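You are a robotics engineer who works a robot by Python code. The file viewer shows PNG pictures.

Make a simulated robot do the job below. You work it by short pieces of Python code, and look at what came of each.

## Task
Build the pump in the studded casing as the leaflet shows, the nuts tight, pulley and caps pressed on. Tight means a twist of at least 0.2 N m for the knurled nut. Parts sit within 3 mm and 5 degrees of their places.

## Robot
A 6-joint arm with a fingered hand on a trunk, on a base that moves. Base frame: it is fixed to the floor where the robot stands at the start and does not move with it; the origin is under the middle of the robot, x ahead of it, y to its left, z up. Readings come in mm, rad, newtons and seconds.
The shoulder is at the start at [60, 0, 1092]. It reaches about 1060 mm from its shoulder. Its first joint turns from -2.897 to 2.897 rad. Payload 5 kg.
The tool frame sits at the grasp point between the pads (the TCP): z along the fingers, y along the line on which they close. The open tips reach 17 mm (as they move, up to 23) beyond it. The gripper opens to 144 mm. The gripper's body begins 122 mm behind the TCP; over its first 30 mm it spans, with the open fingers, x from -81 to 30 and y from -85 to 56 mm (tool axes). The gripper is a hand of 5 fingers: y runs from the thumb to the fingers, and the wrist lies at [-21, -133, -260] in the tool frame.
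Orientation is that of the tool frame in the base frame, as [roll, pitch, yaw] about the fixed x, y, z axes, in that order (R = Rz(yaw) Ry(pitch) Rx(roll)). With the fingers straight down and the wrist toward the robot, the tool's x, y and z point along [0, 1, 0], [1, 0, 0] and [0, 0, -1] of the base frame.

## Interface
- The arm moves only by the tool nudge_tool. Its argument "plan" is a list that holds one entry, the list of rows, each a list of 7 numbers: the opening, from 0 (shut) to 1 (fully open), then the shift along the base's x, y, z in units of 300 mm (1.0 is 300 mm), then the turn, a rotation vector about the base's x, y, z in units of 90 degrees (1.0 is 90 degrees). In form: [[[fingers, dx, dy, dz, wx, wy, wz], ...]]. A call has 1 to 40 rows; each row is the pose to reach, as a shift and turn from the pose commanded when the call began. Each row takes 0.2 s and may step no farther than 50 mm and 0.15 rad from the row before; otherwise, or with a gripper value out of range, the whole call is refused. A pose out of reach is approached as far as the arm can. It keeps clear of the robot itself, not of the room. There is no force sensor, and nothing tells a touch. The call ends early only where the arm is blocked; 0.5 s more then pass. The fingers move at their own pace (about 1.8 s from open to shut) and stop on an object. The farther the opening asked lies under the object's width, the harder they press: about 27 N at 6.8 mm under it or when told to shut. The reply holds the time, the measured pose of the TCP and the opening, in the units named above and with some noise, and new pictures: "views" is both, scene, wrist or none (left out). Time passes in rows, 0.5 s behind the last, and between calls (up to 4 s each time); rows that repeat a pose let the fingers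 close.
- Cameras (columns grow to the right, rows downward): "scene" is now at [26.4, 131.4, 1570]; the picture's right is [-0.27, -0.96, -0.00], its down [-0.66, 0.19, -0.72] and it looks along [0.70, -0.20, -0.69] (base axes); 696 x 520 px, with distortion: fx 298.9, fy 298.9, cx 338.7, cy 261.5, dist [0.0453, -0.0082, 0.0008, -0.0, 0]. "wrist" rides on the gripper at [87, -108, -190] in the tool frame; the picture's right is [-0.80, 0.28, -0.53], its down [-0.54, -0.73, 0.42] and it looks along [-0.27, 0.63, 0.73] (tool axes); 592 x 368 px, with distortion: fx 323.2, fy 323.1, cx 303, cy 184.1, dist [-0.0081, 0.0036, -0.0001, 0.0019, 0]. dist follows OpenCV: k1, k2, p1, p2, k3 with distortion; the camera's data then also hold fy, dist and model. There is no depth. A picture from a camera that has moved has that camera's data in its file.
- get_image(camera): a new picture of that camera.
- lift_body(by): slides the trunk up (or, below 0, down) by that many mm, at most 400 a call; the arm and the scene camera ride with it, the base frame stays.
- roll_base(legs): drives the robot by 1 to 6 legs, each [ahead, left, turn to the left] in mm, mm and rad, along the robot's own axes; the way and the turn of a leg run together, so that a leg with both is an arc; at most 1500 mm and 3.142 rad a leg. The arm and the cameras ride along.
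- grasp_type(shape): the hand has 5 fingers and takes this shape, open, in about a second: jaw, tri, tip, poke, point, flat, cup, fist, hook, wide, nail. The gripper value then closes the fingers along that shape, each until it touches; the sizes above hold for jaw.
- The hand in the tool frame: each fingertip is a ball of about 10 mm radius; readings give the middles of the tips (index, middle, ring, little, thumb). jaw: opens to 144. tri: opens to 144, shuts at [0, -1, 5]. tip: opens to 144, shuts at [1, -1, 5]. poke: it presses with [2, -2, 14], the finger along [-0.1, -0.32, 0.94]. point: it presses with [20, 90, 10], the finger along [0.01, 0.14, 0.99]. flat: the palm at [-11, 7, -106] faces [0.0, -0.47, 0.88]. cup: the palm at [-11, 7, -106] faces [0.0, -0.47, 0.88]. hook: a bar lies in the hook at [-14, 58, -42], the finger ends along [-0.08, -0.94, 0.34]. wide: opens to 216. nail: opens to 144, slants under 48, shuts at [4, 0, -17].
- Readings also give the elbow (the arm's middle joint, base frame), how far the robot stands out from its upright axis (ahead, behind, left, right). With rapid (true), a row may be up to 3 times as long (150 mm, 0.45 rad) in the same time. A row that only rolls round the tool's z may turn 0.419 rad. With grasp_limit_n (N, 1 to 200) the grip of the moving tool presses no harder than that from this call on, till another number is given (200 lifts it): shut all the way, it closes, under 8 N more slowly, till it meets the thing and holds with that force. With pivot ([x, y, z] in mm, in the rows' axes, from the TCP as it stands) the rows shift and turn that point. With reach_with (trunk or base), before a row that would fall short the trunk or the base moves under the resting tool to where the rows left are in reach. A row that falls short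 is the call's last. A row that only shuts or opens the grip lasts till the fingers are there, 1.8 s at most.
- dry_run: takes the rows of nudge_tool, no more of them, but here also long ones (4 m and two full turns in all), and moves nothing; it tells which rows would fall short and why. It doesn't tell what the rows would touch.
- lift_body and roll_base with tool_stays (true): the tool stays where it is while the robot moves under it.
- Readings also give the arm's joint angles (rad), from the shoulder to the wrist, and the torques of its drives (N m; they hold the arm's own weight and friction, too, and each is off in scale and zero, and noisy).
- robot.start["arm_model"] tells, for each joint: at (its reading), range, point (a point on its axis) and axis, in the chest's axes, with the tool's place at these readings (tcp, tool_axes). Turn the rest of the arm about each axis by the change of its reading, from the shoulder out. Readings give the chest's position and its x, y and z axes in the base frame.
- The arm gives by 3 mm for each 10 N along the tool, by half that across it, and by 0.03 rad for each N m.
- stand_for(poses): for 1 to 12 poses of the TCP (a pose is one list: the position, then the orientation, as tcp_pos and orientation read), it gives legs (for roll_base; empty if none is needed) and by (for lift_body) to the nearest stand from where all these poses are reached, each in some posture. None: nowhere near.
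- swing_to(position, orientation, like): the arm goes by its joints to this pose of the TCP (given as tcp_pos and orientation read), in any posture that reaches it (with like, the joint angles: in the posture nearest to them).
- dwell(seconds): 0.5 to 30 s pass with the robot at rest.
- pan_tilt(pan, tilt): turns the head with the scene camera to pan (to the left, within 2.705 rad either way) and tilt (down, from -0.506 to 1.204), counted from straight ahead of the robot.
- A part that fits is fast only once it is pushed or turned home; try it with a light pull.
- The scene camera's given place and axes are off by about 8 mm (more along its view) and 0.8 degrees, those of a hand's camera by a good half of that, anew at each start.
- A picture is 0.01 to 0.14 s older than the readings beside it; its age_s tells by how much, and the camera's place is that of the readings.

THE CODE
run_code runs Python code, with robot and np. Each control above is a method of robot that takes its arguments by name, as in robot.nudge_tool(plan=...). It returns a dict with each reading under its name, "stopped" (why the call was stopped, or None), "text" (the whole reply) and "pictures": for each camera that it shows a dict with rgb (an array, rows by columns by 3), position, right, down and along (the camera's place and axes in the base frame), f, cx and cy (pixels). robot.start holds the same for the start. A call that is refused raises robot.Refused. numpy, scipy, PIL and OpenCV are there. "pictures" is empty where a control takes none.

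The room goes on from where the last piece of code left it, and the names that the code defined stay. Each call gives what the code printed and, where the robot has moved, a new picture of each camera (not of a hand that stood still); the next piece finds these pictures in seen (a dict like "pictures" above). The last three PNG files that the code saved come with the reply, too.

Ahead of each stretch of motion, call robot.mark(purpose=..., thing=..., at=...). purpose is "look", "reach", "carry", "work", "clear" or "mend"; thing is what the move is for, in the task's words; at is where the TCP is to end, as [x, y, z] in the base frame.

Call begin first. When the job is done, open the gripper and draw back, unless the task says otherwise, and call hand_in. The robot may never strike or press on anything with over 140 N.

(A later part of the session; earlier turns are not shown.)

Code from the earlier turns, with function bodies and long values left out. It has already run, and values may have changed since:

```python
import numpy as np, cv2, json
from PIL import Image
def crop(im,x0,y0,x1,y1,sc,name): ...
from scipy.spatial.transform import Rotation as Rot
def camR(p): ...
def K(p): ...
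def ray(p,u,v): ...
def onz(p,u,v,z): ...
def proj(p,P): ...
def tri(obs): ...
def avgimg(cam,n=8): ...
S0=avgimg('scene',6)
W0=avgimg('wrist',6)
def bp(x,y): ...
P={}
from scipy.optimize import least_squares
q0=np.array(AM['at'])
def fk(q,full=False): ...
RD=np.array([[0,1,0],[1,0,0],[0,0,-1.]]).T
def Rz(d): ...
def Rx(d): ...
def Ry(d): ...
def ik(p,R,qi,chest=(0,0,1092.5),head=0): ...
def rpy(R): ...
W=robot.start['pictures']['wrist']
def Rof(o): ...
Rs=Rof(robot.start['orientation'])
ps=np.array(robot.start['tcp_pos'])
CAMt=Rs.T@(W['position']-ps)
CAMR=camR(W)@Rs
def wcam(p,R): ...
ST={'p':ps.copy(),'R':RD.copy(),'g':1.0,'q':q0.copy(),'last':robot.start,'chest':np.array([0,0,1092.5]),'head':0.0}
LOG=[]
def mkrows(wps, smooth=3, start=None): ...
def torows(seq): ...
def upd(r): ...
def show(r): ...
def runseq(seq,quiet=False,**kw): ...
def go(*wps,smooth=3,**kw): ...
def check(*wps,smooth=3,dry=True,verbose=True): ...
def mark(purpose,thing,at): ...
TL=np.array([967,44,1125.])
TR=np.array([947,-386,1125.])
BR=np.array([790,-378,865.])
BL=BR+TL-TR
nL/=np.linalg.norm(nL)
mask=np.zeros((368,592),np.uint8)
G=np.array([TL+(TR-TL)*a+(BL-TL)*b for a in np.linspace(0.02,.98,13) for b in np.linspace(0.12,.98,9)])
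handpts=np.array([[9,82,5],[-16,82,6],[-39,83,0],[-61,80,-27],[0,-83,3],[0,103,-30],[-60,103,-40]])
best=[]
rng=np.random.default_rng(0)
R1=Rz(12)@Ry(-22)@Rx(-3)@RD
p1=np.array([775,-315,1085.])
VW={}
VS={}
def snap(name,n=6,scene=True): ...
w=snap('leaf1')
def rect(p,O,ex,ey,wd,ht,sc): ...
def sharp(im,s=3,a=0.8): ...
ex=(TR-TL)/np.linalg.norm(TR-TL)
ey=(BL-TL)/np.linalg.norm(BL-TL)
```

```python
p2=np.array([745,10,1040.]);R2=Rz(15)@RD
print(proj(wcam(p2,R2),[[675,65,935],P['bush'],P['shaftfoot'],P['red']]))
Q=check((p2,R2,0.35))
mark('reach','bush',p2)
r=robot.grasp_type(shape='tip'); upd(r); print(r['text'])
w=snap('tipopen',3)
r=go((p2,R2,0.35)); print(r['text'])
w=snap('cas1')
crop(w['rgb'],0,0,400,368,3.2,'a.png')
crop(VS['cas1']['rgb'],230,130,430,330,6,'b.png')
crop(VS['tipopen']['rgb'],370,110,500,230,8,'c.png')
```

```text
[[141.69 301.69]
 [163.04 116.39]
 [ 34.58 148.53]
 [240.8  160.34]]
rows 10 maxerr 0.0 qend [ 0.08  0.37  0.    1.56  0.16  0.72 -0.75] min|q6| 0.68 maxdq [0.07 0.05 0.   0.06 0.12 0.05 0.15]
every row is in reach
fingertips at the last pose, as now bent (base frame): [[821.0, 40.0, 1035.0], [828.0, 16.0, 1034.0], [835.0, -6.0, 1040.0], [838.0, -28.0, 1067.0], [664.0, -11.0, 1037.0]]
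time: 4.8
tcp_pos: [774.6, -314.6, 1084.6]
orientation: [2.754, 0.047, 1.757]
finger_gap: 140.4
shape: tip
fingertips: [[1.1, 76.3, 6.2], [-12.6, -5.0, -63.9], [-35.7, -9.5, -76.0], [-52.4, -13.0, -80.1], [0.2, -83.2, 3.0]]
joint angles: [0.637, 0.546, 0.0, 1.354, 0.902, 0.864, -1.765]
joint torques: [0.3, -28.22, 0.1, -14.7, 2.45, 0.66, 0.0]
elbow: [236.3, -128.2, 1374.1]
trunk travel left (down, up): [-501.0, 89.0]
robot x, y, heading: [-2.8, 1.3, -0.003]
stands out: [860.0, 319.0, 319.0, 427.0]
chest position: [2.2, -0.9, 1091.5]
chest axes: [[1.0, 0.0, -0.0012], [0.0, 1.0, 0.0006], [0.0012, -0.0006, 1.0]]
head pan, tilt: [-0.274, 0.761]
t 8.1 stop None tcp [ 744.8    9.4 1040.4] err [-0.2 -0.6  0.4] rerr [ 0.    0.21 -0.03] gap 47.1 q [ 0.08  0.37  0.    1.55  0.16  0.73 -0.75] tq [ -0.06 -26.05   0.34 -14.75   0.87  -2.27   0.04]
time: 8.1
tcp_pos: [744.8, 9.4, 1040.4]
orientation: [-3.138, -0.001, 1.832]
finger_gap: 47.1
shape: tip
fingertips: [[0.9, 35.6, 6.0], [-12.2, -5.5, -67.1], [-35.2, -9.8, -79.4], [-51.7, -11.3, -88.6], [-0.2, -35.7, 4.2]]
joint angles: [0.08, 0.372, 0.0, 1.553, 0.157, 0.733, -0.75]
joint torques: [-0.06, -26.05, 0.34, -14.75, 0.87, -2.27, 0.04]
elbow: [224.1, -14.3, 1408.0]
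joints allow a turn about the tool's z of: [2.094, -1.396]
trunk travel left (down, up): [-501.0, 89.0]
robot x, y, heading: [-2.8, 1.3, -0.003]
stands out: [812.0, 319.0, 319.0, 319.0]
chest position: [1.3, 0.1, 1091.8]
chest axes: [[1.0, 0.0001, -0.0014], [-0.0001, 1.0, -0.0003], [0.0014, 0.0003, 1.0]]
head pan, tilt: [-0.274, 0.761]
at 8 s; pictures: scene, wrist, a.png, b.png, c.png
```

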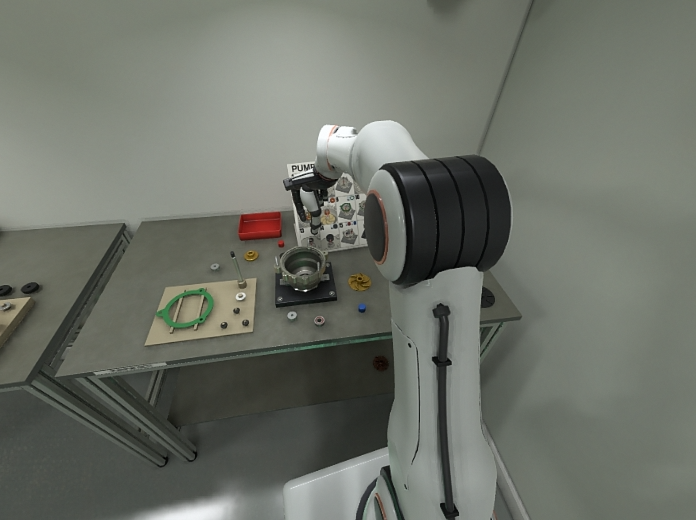

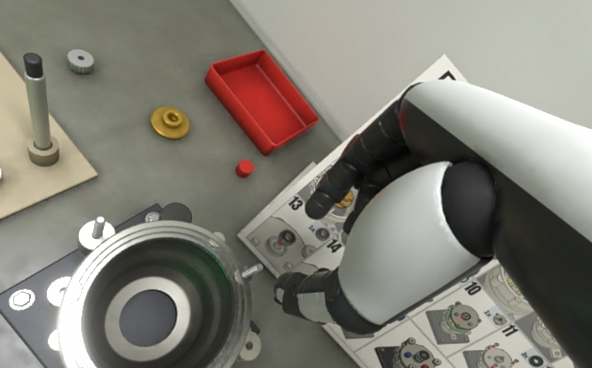

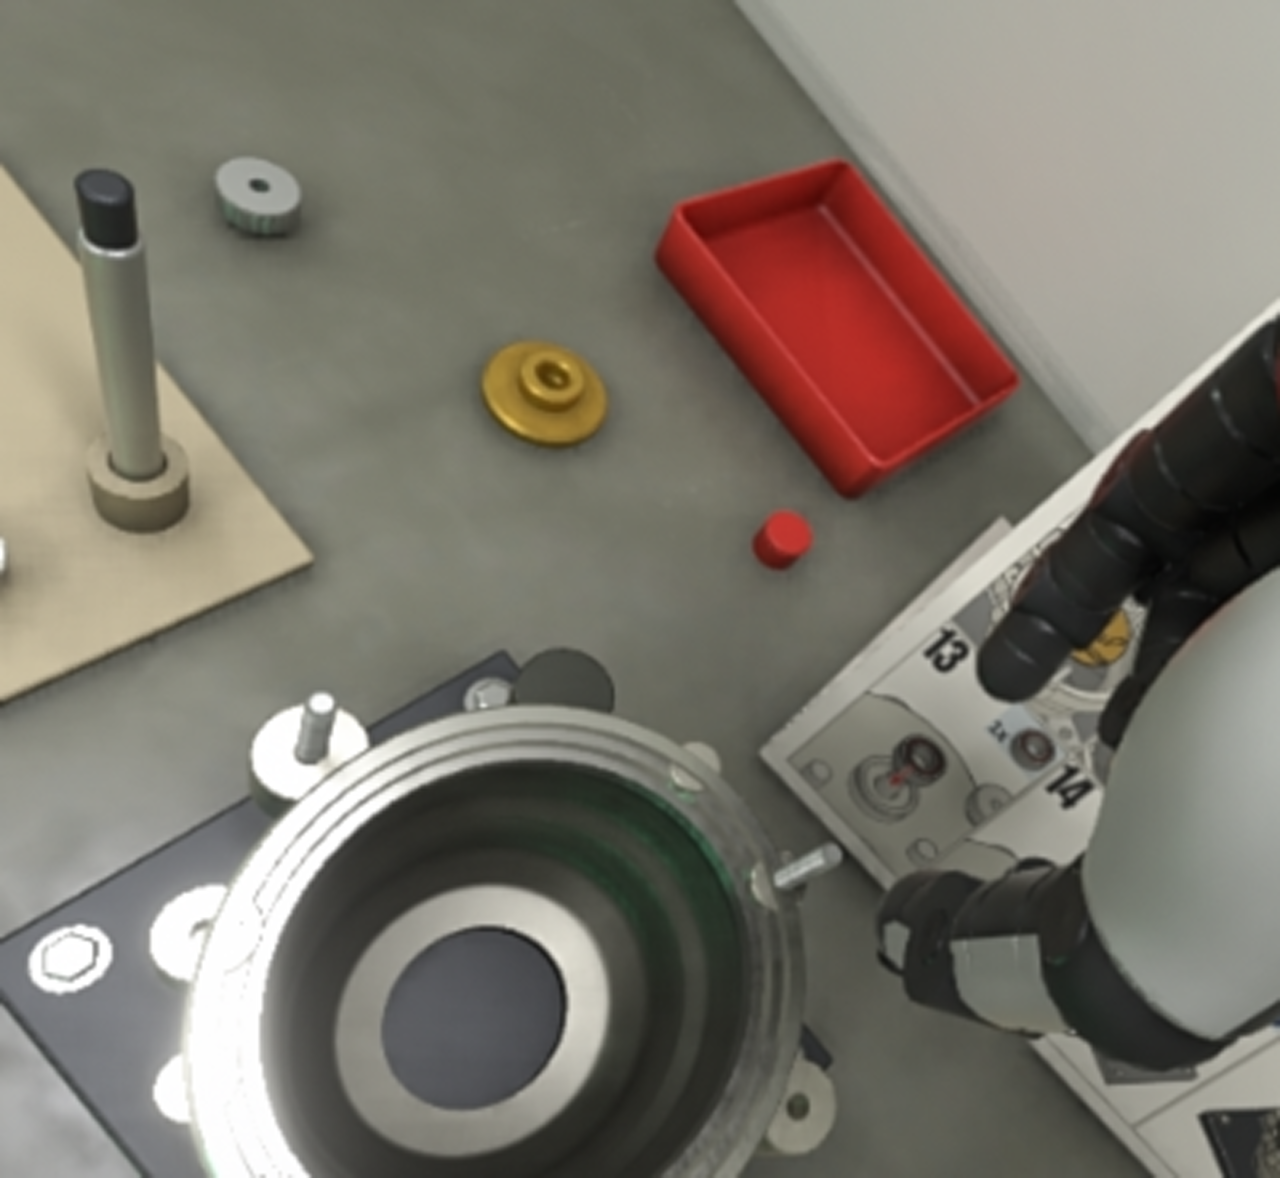

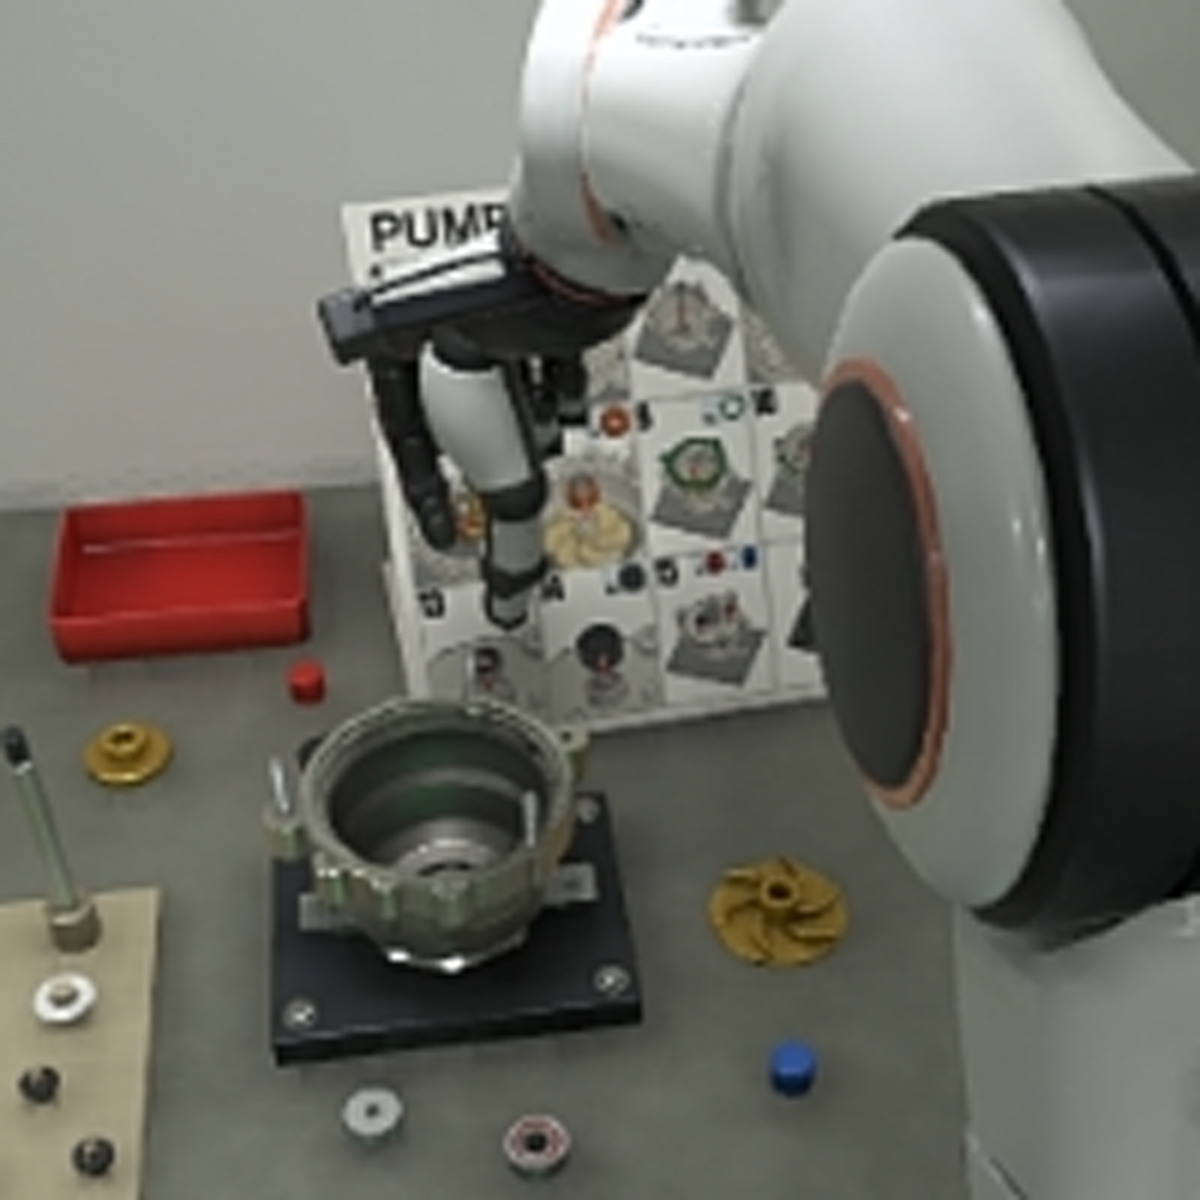

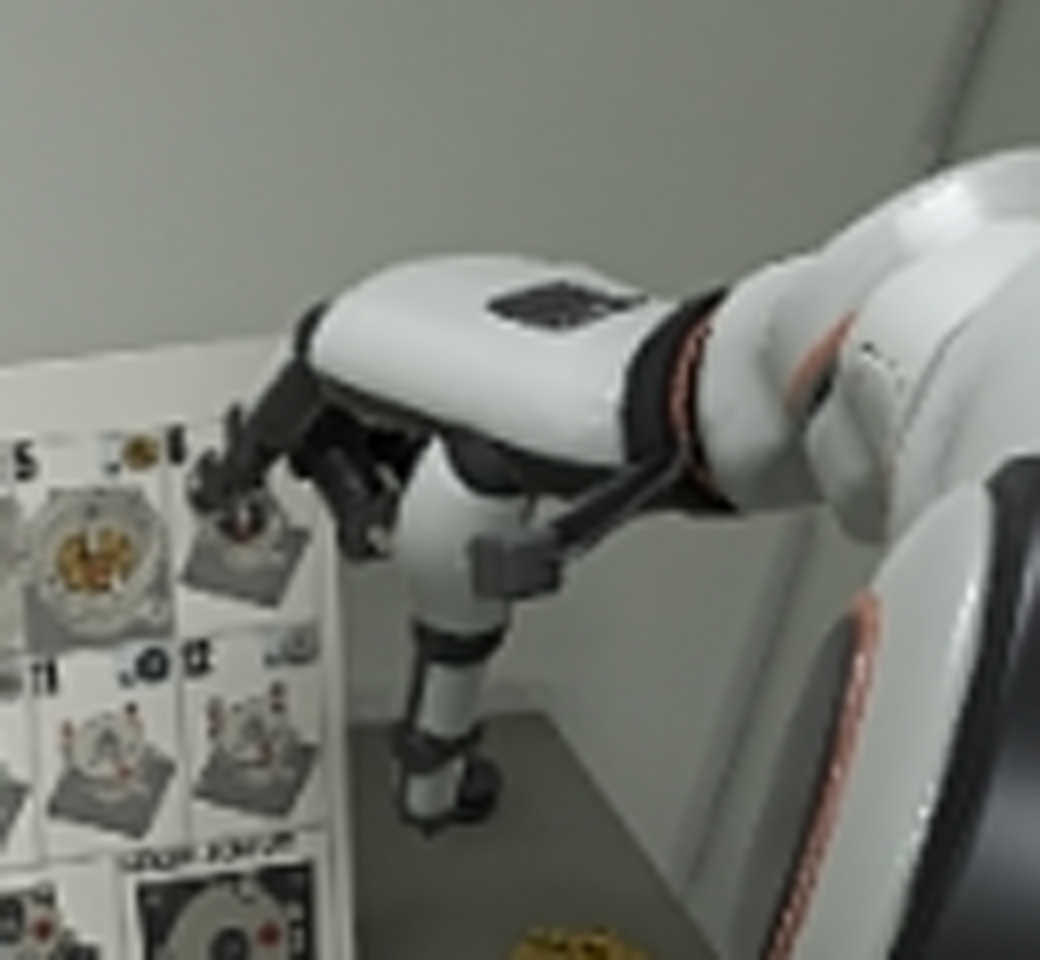

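```python
from scipy.ndimage import map_coordinates, gaussian_filter
CAL={'w':np.zeros(6),'s':np.zeros(6)}
def cor(p,d=None):
    kind='w' if p['cx']==303.0 else 's'
    d=CAL[kind] if d is None else d
    q=dict(p); M=camR(p)
    U,_,Vt=np.linalg.svd(M); M=U@Vt
    q['position']=np.array(p['position'])+M.T@d[:3]
    M2=Rot.from_rotvec(np.radians(d[3:])).as_matrix()@M
    q['right'],q['down'],q['along']=M2; return q
def fproj(p,X):
    c=(np.asarray(X,float)-p['position'])@camR(p).T
    x=c[...,0]/c[...,2];y=c[...,1]/c[...,2];r2=x*x+y*y;k1,k2,a,b,k3=p['dist']
    f=1+k1*r2+k2*r2*r2+k3*r2**3
    return np.stack([p['f']*(x*f+2*a*x*y+b*(r2+2*x*x))+p['cx'],p['fy']*(y*f+a*(r2+2*y*y)+2*b*x*y)+p['cy']],-1)
def rays(p,uv):
    x=cv2.undistortPoints(np.array(uv,float).reshape(-1,1,2),K(p),np.array(p['dist'],float))[:,0]
    d=np.c_[x,np.ones(len(x))]@camR(p); return d/np.linalg.norm(d,axis=1)[:,None]
def onzs(p,uv,z):
    d=rays(p,uv); return p['position']+d*((z-p['position'][2])/d[:,2])[:,None]
def circ(c,r,a=None):
    a=np.radians(np.arange(0,360,4.)) if a is None else a
    return np.array(c,float)+r*np.stack([np.cos(a),np.sin(a),0*a],-1)
def zoom(p,ctr,half,sc,circles=(),pts=(),name=None,gain=1.0,gamma=1.0,grid=False):
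    u,v=ctr if len(ctr)==2 else fproj(p,ctr)
    hx,hy=(half,half) if np.isscalar(half) else half
    x0=int(round(u-hx));y0=int(round(v-hy))
    M=np.array([[sc,0,(0.5-x0)*sc-0.5],[0,sc,(0.5-y0)*sc-0.5]],float)
    im=cv2.warpAffine(p['rgb'],M,(int(2*hx*sc),int(2*hy*sc)),flags=cv2.INTER_CUBIC)
    im=np.ascontiguousarray(np.clip(255*(im/255.*gain)**gamma,0,255).astype(np.uint8))
    cols=[(255,0,0),(0,255,0),(0,128,255),(255,0,255),(0,255,255),(255,255,0)]
    for i,(c,r) in enumerate(circles):
        uv=fproj(p,circ(c,r,np.radians(np.arange(0,360,6.))))*sc+M[:,2]
        for a in uv: cv2.circle(im,(int(round(a[0])),int(round(a[1]))),1,cols[i%6],-1)
    for i,X in enumerate(pts):
        a=(np.array(X,float) if len(X)==2 else fproj(p,X))*sc+M[:,2]
        cv2.drawMarker(im,(int(round(a[0])),int(round(a[1]))),cols[i%6],cv2.MARKER_CROSS,9,1)
    if grid:
        st=10 if hx<60 else 20
        for x in range((x0//st+1)*st,x0+2*hx,st):
            X=int(x*sc+M[0,2]);cv2.line(im,(X,0),(X,8),(255,255,0),1);cv2.putText(im,str(x),(X-12,20),0,.4,(255,255,0))
        for y in range((y0//st+1)*st,y0+2*hy,st):
            Y=int(y*sc+M[1,2]);cv2.line(im,(0,Y),(8,Y),(255,255,0),1);cv2.putText(im,str(y),(10,Y+4),0,.4,(255,255,0))
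    if name: Image.fromarray(im).save(name)
    return im
def tile(ims,name,ncol=3):
    h=max(i.shape[0] for i in ims);w=max(i.shape[1] for i in ims);n=len(ims);ncol=min(ncol,n);nr=-(-n//ncol)
    o=np.zeros((h*nr,w*ncol,3),np.uint8)
    for k,i in enumerate(ims): o[(k//ncol)*h:(k//ncol)*h+i.shape[0],(k%ncol)*w:(k%ncol)*w+i.shape[1]]=i
    Image.fromarray(o).save(name)
def edges(p,c,r,arcs=((0,360),),w=2.5,pol=0,step=4,ch=None,minv=4):
    # pol +1: brighter outside ; -1 darker outside
    a=np.radians(np.concatenate([np.arange(a0,a1,step) for a0,a1 in arcs]))
    uv=fproj(p,circ(c,r,a));t=fproj(p,circ(c,r,a+.01))-uv;n=np.c_[t[:,1],-t[:,0]];n/=np.linalg.norm(n,axis=1)[:,None]
    n*=np.sign(((fproj(p,circ(c,r+1,a))-uv)*n).sum(1))[:,None]
    s=np.arange(-w-1,w+1.01,.125);XY=uv[:,None]+n[:,None]*s[None,:,None]
    im=p['rgb'].astype(float)
    chans=[im[...,k] for k in range(3)] if (pol==0 and ch is None) else [im@np.array(ch if ch is not None else [.3,.59,.11])]
    g=np.array([np.gradient(gaussian_filter(map_coordinates(I,[XY[...,1],XY[...,0]],order=3,mode='nearest'),(0,3)),.125,axis=1) for I in chans])
    g=np.sqrt((g**2).mean(0)) if pol==0 else g[0]*pol
    g=g[:,8:-8];s=s[8:-8];k=g.argmax(1);v=g.max(1)
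    H,Wd=im.shape[:2]
    ok=(k>0)&(k<len(s)-1)&(v>minv)&(uv[:,0]>3)&(uv[:,0]<Wd-4)&(uv[:,1]>3)&(uv[:,1]<H-4)
    return (uv+n*s[k][:,None])[ok]
def cres(p,uv,c,r):
    X=onzs(p,uv,c[2]);d=X[:,:2]-np.array(c[:2]);a=np.arctan2(d[:,1],d[:,0])
    Y=circ(c,r,a);u=fproj(p,Y);t=fproj(p,circ(c,r,a+.002))-u;n=np.c_[t[:,1],-t[:,0]];n/=np.linalg.norm(n,axis=1)[:,None]
    return ((uv-u)*n).sum(1)
def fitz(p,c,r,fixr=False,fixz=True,it=3,w=2.5,**kw):
    c=np.array(c,float)
    for i in range(it):
        uv=edges(p,c,r,w=w if i==0 else min(w,1.5),**kw)
        def un(x): 
            return np.array([x[0],x[1],c[2] if fixz else x[3]]),(r if fixr else x[2])
        s=least_squares(lambda x:cres(p,uv,*un(x)),[c[0],c[1],r,c[2]],loss='cauchy',f_scale=.25)
        c,r=un(s.x)
    return c,r,uv,np.median(np.abs(s.fun))
w=VW['cas1'];sc_=VS['cas1']
A=lambda x,y:((x+.5)/3.2-.5,(y+.5)/3.2-.5)
B=lambda x,y:(230+(x+.5)/6-.5,130+(y+.5)/6-.5)
for n,a,b in [('studL top',(321,703),(277,762)),('studB top',(834,853),(470,656)),('boltFL',(70,959),(299,1014)),('bush',(553,375),(124,738)),('red',(786,535),(307,674)),('shaft top',(104,184),(12,735)),('boardcorner',(313,560),(159,888)),('ear',(798,1105),(568,738)),
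  ('thumb tip',(920,935),(507,610)),('thumb MCP',(1140,965),(517,497)),('thumb CMC',(1500,660),(460,355)),('idx tip',(1012,665),(437,530)),('idx DIP',(1085,565),(425,490)),('idx PIP',(1165,465),(402,440))]:
    X,e=tri([(w,*A(*a)),(sc_,*B(*b))]); print(n,X,e, w['R'].T@(X-w['tcp']) if n[:3] in('thu','idx') else '')
print(fproj(w,w['tcp']+w['tips']@w['R'].T)*3.2, (fproj(sc_,w['tcp']+w['tips']@w['R'].T)-[230,130])*6)
for k in VW: print(k,VW[k]['R'].T@(VW[k]['position']-VW[k]['tcp']))
```

```text
studL top [688.14 130.57 981.24] [array([-3.2, -6.5]), array([1.7, 0.4])] 
studB top [742.74  23.53 984.81] [array([-6.4, -4.8]), array([ 2. , -0.8])] 
boltFL [631.9  142.56 862.15] [array([-3.8, -5.7]), array([1.9, 0.1])] 
bush [884.58 218.38 846.7 ] [array([-0.3, -2.6]), array([0.9, 0.5])] 
red [908.69 102.83 852.37] [array([-1.6, -3.5]), array([1.5, 0.3])] 
shaft top [736.3  254.04 986.33] [array([-0.1, -3. ]), array([0.6, 0.5])] 
boardcorner [759.63 206.86 840.61] [array([-1.4, -4.3]), array([1.5, 0.5])] 
ear [699.44 -15.79 956.85] [array([-6.4, -3.8]), array([ 1.7, -0.9])] 
thumb tip [ 718.39    7.31 1030.92] [array([-8.8, -4.5]), array([ 1.9, -1.2])] [  4.79 -26.01   9.57]
thumb MCP [ 693.85    5.32 1114.16] [array([-13.8,  -2.1]), array([ 1.3, -1.8])] [  9.29 -50.54 -73.57]
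thumb CMC [ 679.03   32.07 1194.44] [array([-7.8,  6.2]), array([-0.2, -0.8])] [  39.04  -58.24 -153.79]
idx tip [ 786.71   27.97 1035.12] [array([-7.7, -4.4]), array([ 2.1, -1. ])] [ 7.11 45.31  5.12]
idx DIP [ 852.27   23.98 1016.34] [array([-6.6, -3.2]), array([ 1.9, -1.1])] [-13.69 107.68  23.66]
idx PIP [ 886.08   28.71 1033.4 ] [array([-10.6,  -0.7]), array([ 1.9, -2.5])] [-17.84 141.5    6.48]
[[ 993.34  694.18]
 [1220.03  773.77]
 [1367.97  841.45]
 [1481.79  883.49]
 [ 907.57  969.82]] [[466.43 528.57]
 [519.25 435.51]
 [565.79 403.45]
 [597.68 378.06]
 [533.85 598.8 ]]
0 [  88.41 -109.38 -188.24]
leaf1 [  86.71 -107.81 -190.29]
tipopen [  86.62 -107.75 -190.26]
cas1 [  88.25 -107.46 -189.43]
at 8 s; pictures: none, as the robot has not moved
```

```python
VIEWS={}
def regv():
    for k,v in VW.items(): VIEWS['w:'+k]=v
    for k,v in VS.items(): VIEWS['s:'+k]=v
regv()
def V(n): return cor(VIEWS[n])
PT={} # name -> dict(X, obs{view:uv})
CI={} # name -> dict(c,r, obs{view:uvs})
def gray(im): return cv2.cvtColor(im,cv2.COLOR_RGB2GRAY).astype(np.float32)
def pmatch(X,e1,e2,va,vb,half=22,srch=22,sc=1.0,blur=1.0):
    pa,pb=V(va),V(vb)
    a=gray(rect(pa,X-half*e1-half*e2,e1,e2,2*half+1/sc,2*half+1/sc,sc)); h=half+srch
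    b=gray(rect(pb,X-h*e1-h*e2,e1,e2,2*h+1/sc,2*h+1/sc,sc))
    if (a==0).any(): return None
    if blur>0: a=cv2.GaussianBlur(a,(0,0),blur)
    m=cv2.matchTemplate(b,a,cv2.TM_CCOEFF_NORMED); _,mx,_,(x,y)=cv2.minMaxLoc(m)
    if not(0<x<m.shape[1]-1 and 0<y<m.shape[0]-1): return None
    if (b[y:y+a.shape[0],x:x+a.shape[1]]==0).any(): return None
    dx=.5*(m[y,x-1]-m[y,x+1])/(m[y,x-1]-2*m[y,x]+m[y,x+1]);dy=.5*(m[y-1,x]-m[y+1,x])/(m[y-1,x]-2*m[y,x]+m[y+1,x])
    Y=X+((x+dx)/sc-srch)*e1+((y+dy)/sc-srch)*e2
    return fproj(pa,X),fproj(pb,Y),mx
def leafmatch():
  for i,a in enumerate(np.arange(45,420,37)):
    for j,b in enumerate(np.arange(60,290,37)):
        X=TL+a*ex+b*ey; obs={}
        for vb,bl,th in [('w:0',1.1,.9),('s:0',1.6,.88),('w:cas1',.3,.88)]:
            m=pmatch(X,ex,ey,'w:leaf1',vb,blur=bl)
            if m and m[2]>th: obs['w:leaf1']=m[0];obs[vb]=m[1]
        if len(obs)>=2: PT['L%d_%d'%(i,j)]=dict(X=X,obs=obs)
leafmatch()
from collections import Counter
print(Counter(k for p in PT.values() for k in p['obs']))
w=V('w:cas1')
tile([zoom(V('w:0'),(110,40),(110,55),6,grid=True),zoom(V('s:0'),(290,280),(110,55),6,grid=True)],'a.png',1)
zoom(w,(150,275),(150,95),5,grid=True,name='b.png')
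```

```text
Counter({'w:leaf1': 53, 's:0': 52, 'w:0': 31, 'w:cas1': 4})
at 8 s; pictures: a.png, b.png
```

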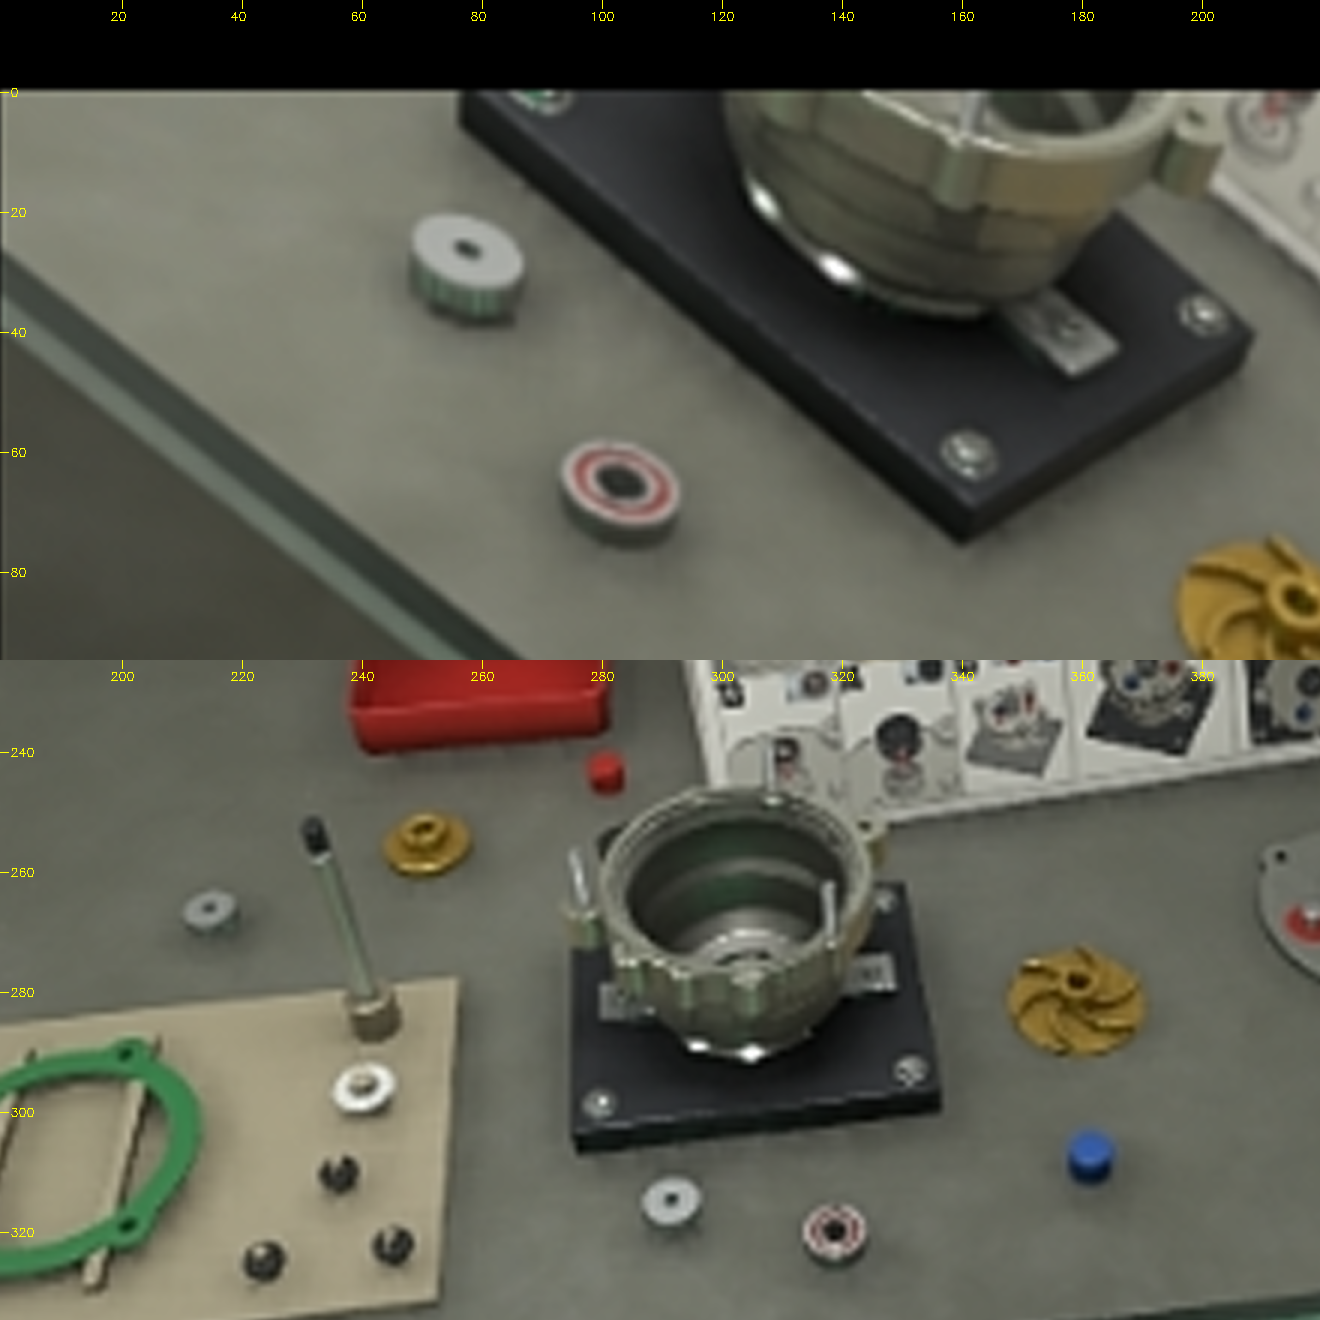

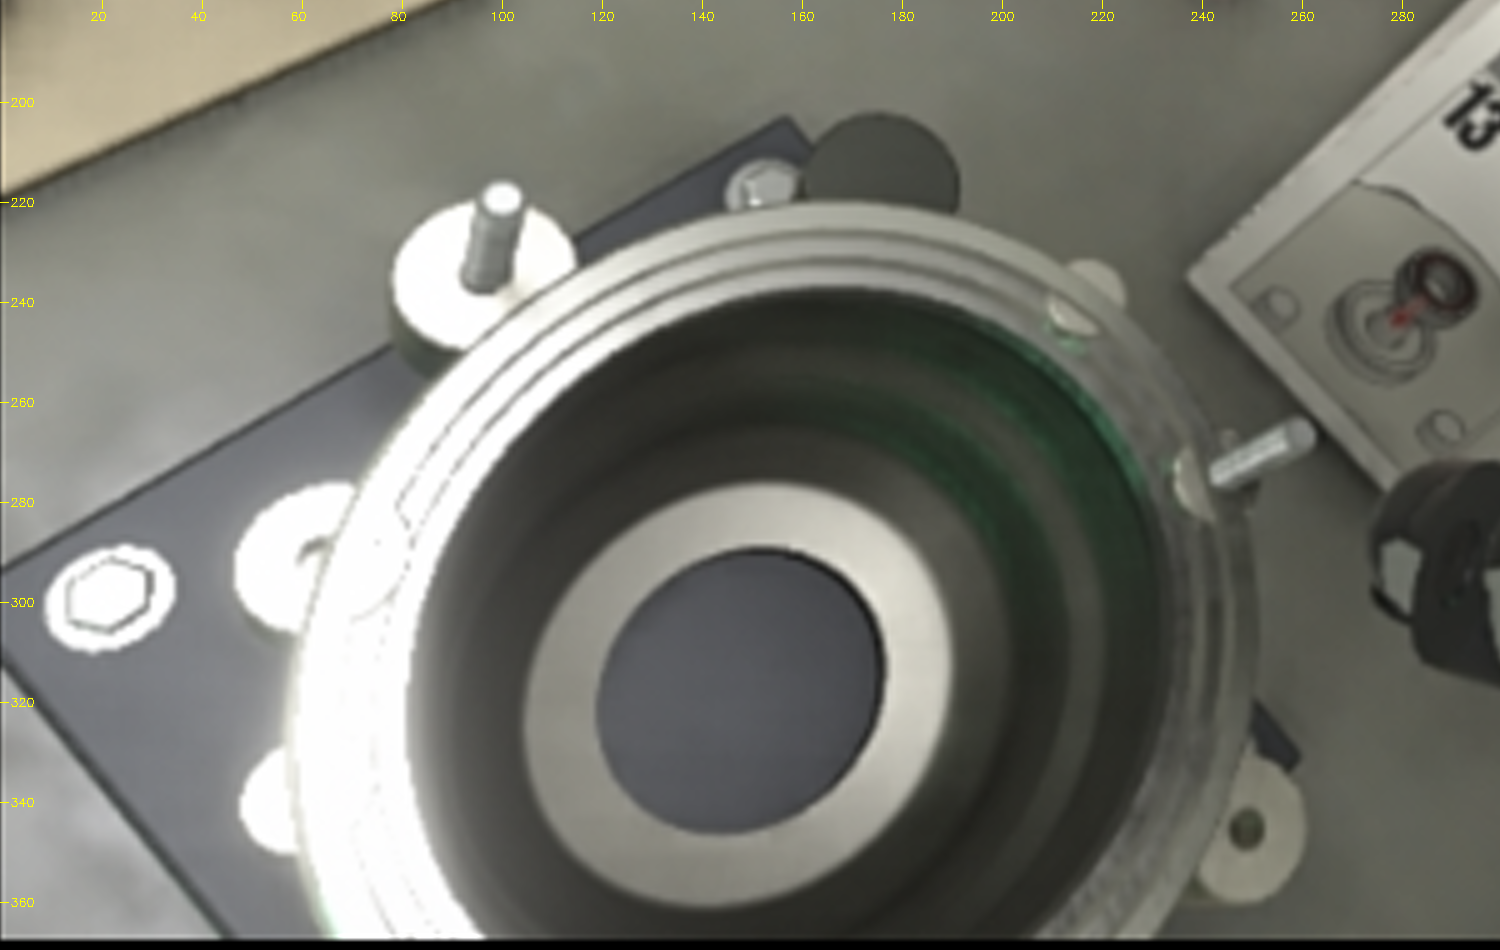

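```python
def addpt(name,**obs):
    o={k.replace('_',':',1):np.array(v,float) for k,v in obs.items()}
    d=PT.setdefault(name,dict(obs={})); d['obs'].update(o)
    if len(d['obs'])>1: d['X']=tri([(V(k),*u) for k,u in d['obs'].items()])[0]
a0=lambda x,y:((x+.5)/6-.5,(y+.5)/6-.5-15)
a1=lambda x,y:(180+(x+.5)/6-.5,225+(y-660+.5)/6-.5)
a2=lambda x,y:((x+.5)/5-.5,180+(y+.5)/5-.5)
a3=lambda x,y:((x+.5)/3.5-.5,(y+.5)/3.5-.5)
addpt('nutM',w_0=a0(467,249),s_0=a1(671,1199))
addpt('bearing',w_0=a0(621,483),s_0=a1(834,1230))
addpt('boltFR',w_0=a0(968,453),s_0=a1(910,1070))
addpt('boltBR',w_0=a0(1204,314),s_0=a1(884,901))
addpt('ear',w_0=a0(1194,117),s_0=a1(865,826),w_cas1=a2(1247,829))
addpt('boltFL',s_0=a1(600,1103),w_cas1=a2(110,597))
addpt('studL',s_0=a1(575,851),w_cas1=a2(502,197))
addpt('studB',s_cas1=B(470,656),w_cas1=a2(1301,435))
addpt('nutL',s_0=a1(209,908),w_cas1=A(259,185))
addpt('bush',s_0=a1(424,830),w_cas1=A(553,375))
addpt('red',s_0=a1(605,766),w_cas1=A(786,535))
addpt('shafttop',s_0=a1(312,823),w_cas1=A(104,184))
addpt('boardc',s_0=a1(458,978),w_cas1=A(313,560))
addpt('imp1',s_0=a1(1077,979),w_0=a3(758,297))
addpt('blue',s_0=a1(1090,1149),w_0=a3(613,375))
addpt('orange',s_0=bp(1145,464),w_0=a3(834,601))
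addpt('disc',s_0=bp(1400,410),w_0=a3(1137,804))
addpt('covh1',s_0=bp(1053,271),w_0=a3(994,389))
addpt('covh2',s_0=bp(1119,358),w_0=a3(946,511))
from scipy.sparse import lil_matrix
VN={}
def cor2(n,cal,dv=None):
    p=VIEWS[n];d=cal[n[0]].copy()
    if dv is not None: d=d+dv
    return cor(p,d)
def BA(sv=(0.25,0.04),verbose=True,fixcal=False,sig=.3):
    pn=[k for k,v in PT.items() if len(v['obs'])>1 and v.get('use',True)];cn=[k for k,v in CI.items() if len(v['obs'])>1 and v.get('use',True)]
    vn=sorted({k for n in pn for k in PT[n]['obs']}|{k for n in cn for k in CI[n]['obs']})
    x0=np.r_[CAL['w'],CAL['s'],np.ravel([VN.get(v,np.zeros(6)) for v in vn]),np.ravel([PT[n]['X'] for n in pn]),np.ravel([np.r_[CI[n]['c'],CI[n]['r']] for n in cn])]
    ov=12;op=ov+6*len(vn);oc=op+3*len(pn)
    byv={v:([i for i,n in enumerate(pn) if v in PT[n]['obs']],[i for i,n in enumerate(cn) if v in CI[n]['obs']]) for v in vn}
    def f(x,sp=False):
        cal={'w':x[:6],'s':x[6:12]};out=[x[:6]/np.r_[3,3,4,.4,.4,.4],x[6:12]/np.r_[6,6,10,.7,.7,.7]];dep=[list(range(6))]*6+[list(range(6,12))]*6
        Xs=x[op:oc].reshape(-1,3);Cs=x[oc:].reshape(-1,4)
        for j,v in enumerate(vn):
            dv=x[ov+6*j:ov+6*j+6];p=cor2(v,cal,dv);out.append(dv/np.r_[[sv[0]]*3,[sv[1]]*3])
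            dd=list(range(0,6) if v[0]=='w' else range(6,12))+list(range(ov+6*j,ov+6*j+6))
            if sp: dep+=[dd]*6
            I,Jc=byv[v]
            if I:
                e=(fproj(p,Xs[I])-np.array([PT[pn[i]]['obs'][v] for i in I])).ravel()/sig; out.append(np.sign(e)*np.sqrt(2*(np.sqrt(1+e*e)-1)+1e-18))
                if sp:
                    for i in I: dep+=[dd+list(range(op+3*i,op+3*i+3))]*2
            for i in Jc:
                uv=CI[cn[i]]['obs'][v];e=cres(p,uv,Cs[i,:3],Cs[i,3])/.25;out.append(np.sign(e)*np.sqrt(2*(np.sqrt(1+e*e)-1)+1e-18)*min(1,np.sqrt(12/len(uv))))
                if sp: dep+=[dd+list(range(oc+4*i,oc+4*i+4))]*len(uv)
        return dep if sp else np.concatenate(out)
    dep=f(x0,True);S=lil_matrix((len(dep),len(x0)),dtype=int)
    for i,d in enumerate(dep): S[i,d]=1
    from scipy.optimize._numdiff import approx_derivative,group_columns
    S=S.tocsr();gr=group_columns(S)
    jac=lambda x:approx_derivative(f,x,method='2-point',abs_step=1e-3,sparsity=(S,gr)).toarray()
    s=least_squares(f,x0,jac=jac,x_scale='jac',max_nfev=25,ftol=1e-5);x=s.x
    C=np.linalg.inv(s.jac.T@s.jac+1e-9*np.eye(len(x)));sd=np.sqrt(np.diag(C))
    CAL['w']=x[:6];CAL['s']=x[6:12]
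    for j,v in enumerate(vn): VN[v]=x[ov+6*j:ov+6*j+6]
    for i,n in enumerate(pn): PT[n]['X']=x[op+3*i:op+3*i+3];PT[n]['sd']=sd[op+3*i:op+3*i+3]
    for i,n in enumerate(cn): CI[n]['c']=x[oc+4*i:oc+4*i+3];CI[n]['r']=x[oc+4*i+3];CI[n]['sd']=sd[oc+4*i:oc+4*i+4]
    print('cost',round(s.cost,1),len(s.fun),'w',CAL['w'],sd[:6],'\ns',CAL['s'],sd[6:12])
    if verbose:
        for v in vn: print(v,VN[v])
        for n in pn:
            if n[0]!='L': print(n,PT[n]['X'],PT[n]['sd'],[np.round(fproj(cor2(v,CAL,VN[v]),PT[n]['X'])-u,1) for v,u in PT[n]['obs'].items()])
        for n in cn: print(n,CI[n]['c'],round(CI[n]['r'],2),CI[n]['sd'],[round(float(np.median(np.abs(cres(cor2(v,CAL,VN[v]),u,CI[n]['c'],CI[n]['r'])))),2) for v,u in CI[n]['obs'].items()])
BA()
```

```text
cost 14.8 400 w [-2.74  3.41 -4.7   0.17 -0.35  0.11] [2.31 1.91 2.53 0.11 0.16 0.15] 
s [ 3.55 -3.64 18.38 -0.19 -0.51 -0.13] [3.41 3.58 2.61 0.22 0.17 0.18]
s:0 [-0.01  0.    0.01  0.    0.01  0.  ]
s:cas1 [ 0.02 -0.01  0.   -0.   -0.01 -0.  ]
w:0 [-0.    0.01 -0.05 -0.    0.    0.  ]
w:cas1 [ 0.03  0.02 -0.02  0.01 -0.01  0.01]
w:leaf1 [-0.05 -0.01  0.05 -0.    0.   -0.01]
nutM [564.27 107.02 875.13] [3.21 2.71 3.24] [array([-0.,  0.]), array([-0., -0.])]
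bearing [529.59  37.43 870.47] [3.23 2.77 3.18] [array([-0.,  0.]), array([-0., -0.])]
boltFR [605.29 -19.53 881.98] [3.52 2.76 3.07] [array([-0.1,  0.1]), array([-0. , -0.4])]
boltBR [722.28 -36.58 884.93] [3.95 2.73 3.03] [array([-0.1,  0.1]), array([ 0. , -0.3])]
ear [691.32 -20.91 968.37] [2.93 2.6  2.16] [array([-0.1,  0. ]), array([ 0. , -0.1]), array([ 0., -0.])]
boltFL [624.8  130.85 882.33] [2.86 2.58 2.97] [array([-0., -0.]), array([0., 0.])]
studL [ 675.92  119.75 1000.05] [2.65 2.49 2.7 ] [array([-0., -0.]), array([0., 0.])]
studB [732.19  16.97 995.77] [3.18 2.66 3.53] [array([ 0.1, -0. ]), array([-0., -0.])]
nutL [822.56 313.44 877.81] [3.3  2.83 3.54] [array([-0., -0.]), array([-0.,  0.])]
bush [853.66 199.09 880.27] [3.97 2.74 4.07] [array([-0.3, -0.1]), array([0. , 0.1])]
red [878.67  92.15 882.42] [4.73 2.6  4.63] [array([0.1, 0. ]), array([-0., -0.])]
shafttop [ 718.6   232.96 1008.42] [2.63 2.49 2.75] [array([-0.1, -0.1]), array([-0.,  0.])]
boardc [742.52 189.84 867.59] [3.13 2.6  3.42] [array([0.3, 0.1]), array([-0. , -0.1])]
imp1 [ 641.46 -119.48  879.85] [3.83 2.84 3.08] [array([-0. ,  0.1]), array([ 0., -0.])]
blue [536.74 -90.17 876.81] [3.47 2.86 3.16] [array([0., 0.]), array([ 0., -0.])]
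orange [ 497.79 -243.49  872.43] [3.76 3.14 3.78] [array([0. , 0.3]), array([ 0.1, -0.1])]
disc [ 490.15 -445.75  878.45] [4.61 4.41 5.43] [array([-0. , -0.1]), array([-0.,  0.])]
covh1 [ 707.14 -263.52  873.15] [4.53 3.1  3.42] [array([ 0. , -0.2]), array([-0.1,  0.1])]
covh2 [ 601.55 -274.4   867.15] [4.2  3.19 3.65] [array([-0. ,  0.6]), array([ 0.1, -0.1])]
at 8 s; pictures: none, as the robot has not moved
```

```python
def V(n): return cor2(n,CAL,VN.get(n))
w=V('w:cas1')
def init3(p,uvs,z):
    X=onzs(p,uvs,z);Am=np.c_[2*X[:,:2],np.ones(len(X))];s=np.linalg.lstsq(Am,(X[:,:2]**2).sum(1),rcond=None)[0]
    return np.array([s[0],s[1],z]),np.sqrt(s[2]+s[0]**2+s[1]**2)
out=[]
for n,uvs,z,pol in [('rim_in',[a2(820,287),a2(410,700),a2(1170,650)],966,1),('rim_out',[a2(840,202),a2(288,720),a2(1258,620)],970,0),('floor',[a2(765,482),a2(524,720),a2(953,670),a2(710,908)],888,-1),('seat',[a2(762,547),a2(596,710),a2(886,670),a2(722,834)],888,1)]:
    c,r_=init3(w,uvs,z);c,r_,uv,e=fitz(w,c,r_,pol=pol);print(n,c,r_,len(uv),e);out.append((c,r_))
    print('   per mm of z',fitz(w,c+[0,0,1],r_,pol=pol)[0]-c)
for n,uvs,z in [('flange',[A(483,385),A(530,342),A(607,400)],867),('hub',[A(522,372),A(548,352),A(584,380)],880)]:
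    c,r_=init3(w,uvs,z);print(n,c,r_);out.append((c,r_))
tile([zoom(w,(150,275),(150,95),4,circles=out),zoom(w,PT['bush']['X'],(40,30),12,circles=out),zoom(V('s:cas1'),(303,270),(50,40),11,circles=out),zoom(V('w:0'),(160,30),(70,35),8,circles=out)],'a.png',2)
w=V('w:cas1');sc_=V('s:cas1')
for n,a,b in [('thumb tip',(920,935),(507,610)),('thumb MCP',(1140,965),(517,497)),('thumb CMC',(1500,660),(460,355)),('idx tip',(1012,665),(437,530)),('idx DIP',(1085,565),(425,490)),('idx PIP',(1165,465),(402,440))]:
    X,e=tri([(w,*A(*a)),(sc_,*B(*b))]); print(n,X,e, w['R'].T@(X-w['tcp']))
tp=w['tcp']+w['tips']@w['R'].T
tile([zoom(w,(390,210),(130,140),4,pts=tp,grid=True,gamma=.6),zoom(sc_,(312,205),(36,40),14,pts=tp,grid=True,gamma=.6)],'b.png',2)
```

```text
rim_in [673.11  47.64 966.  ] 52.631080990584586 68 0.11479744860841502
   per mm of z [-0.22  0.07  1.  ]
rim_out [673.99  47.3  970.  ] 64.83741240460506 59 0.21996755441020083
   per mm of z [-0.24  0.05  1.  ]
floor [675.06  47.06 888.  ] 35.97881730452686 90 0.11913276202480749
   per mm of z [-0.17  0.06  1.  ]
seat [674.44  47.28 888.  ] 24.531218326815797 90 0.09027246499292951
   per mm of z [-0.16  0.05  1.  ]
flange [855.07 199.52 867.  ] 23.90614698725636
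hub [853.48 198.5  880.  ] 11.71739511232745
thumb tip [ 712.35    0.45 1035.92] [array([-0.5, -0.3]), array([ 0.1, -0.1])] [ -0.27 -33.65   4.6 ]
thumb MCP [ 694.25   -4.02 1111.19] [array([-1.4, -0.2]), array([ 0.2, -0.2])] [  0.16 -52.55 -70.6 ]
thumb CMC [ 700.79   15.7  1180.86] [array([-3. ,  2.4]), array([-0.1, -0.5])] [  17.6   -41.4  -140.29]
idx tip [ 780.17   20.29 1039.59] [array([-0.6, -0.4]), array([ 0.2, -0.1])] [ 1.39 36.99  0.68]
idx DIP [ 852.6    14.54 1015.14] [array([-0.5, -0.2]), array([ 0.1, -0.1])] [-22.9  105.56  24.85]
idx PIP [973.95   6.14 974.22] [array([-3.4, -0.4]), array([ 0.8, -1. ])] [-62.39 220.77  65.33]
at 8 s; pictures: none, as the robot has not moved
```

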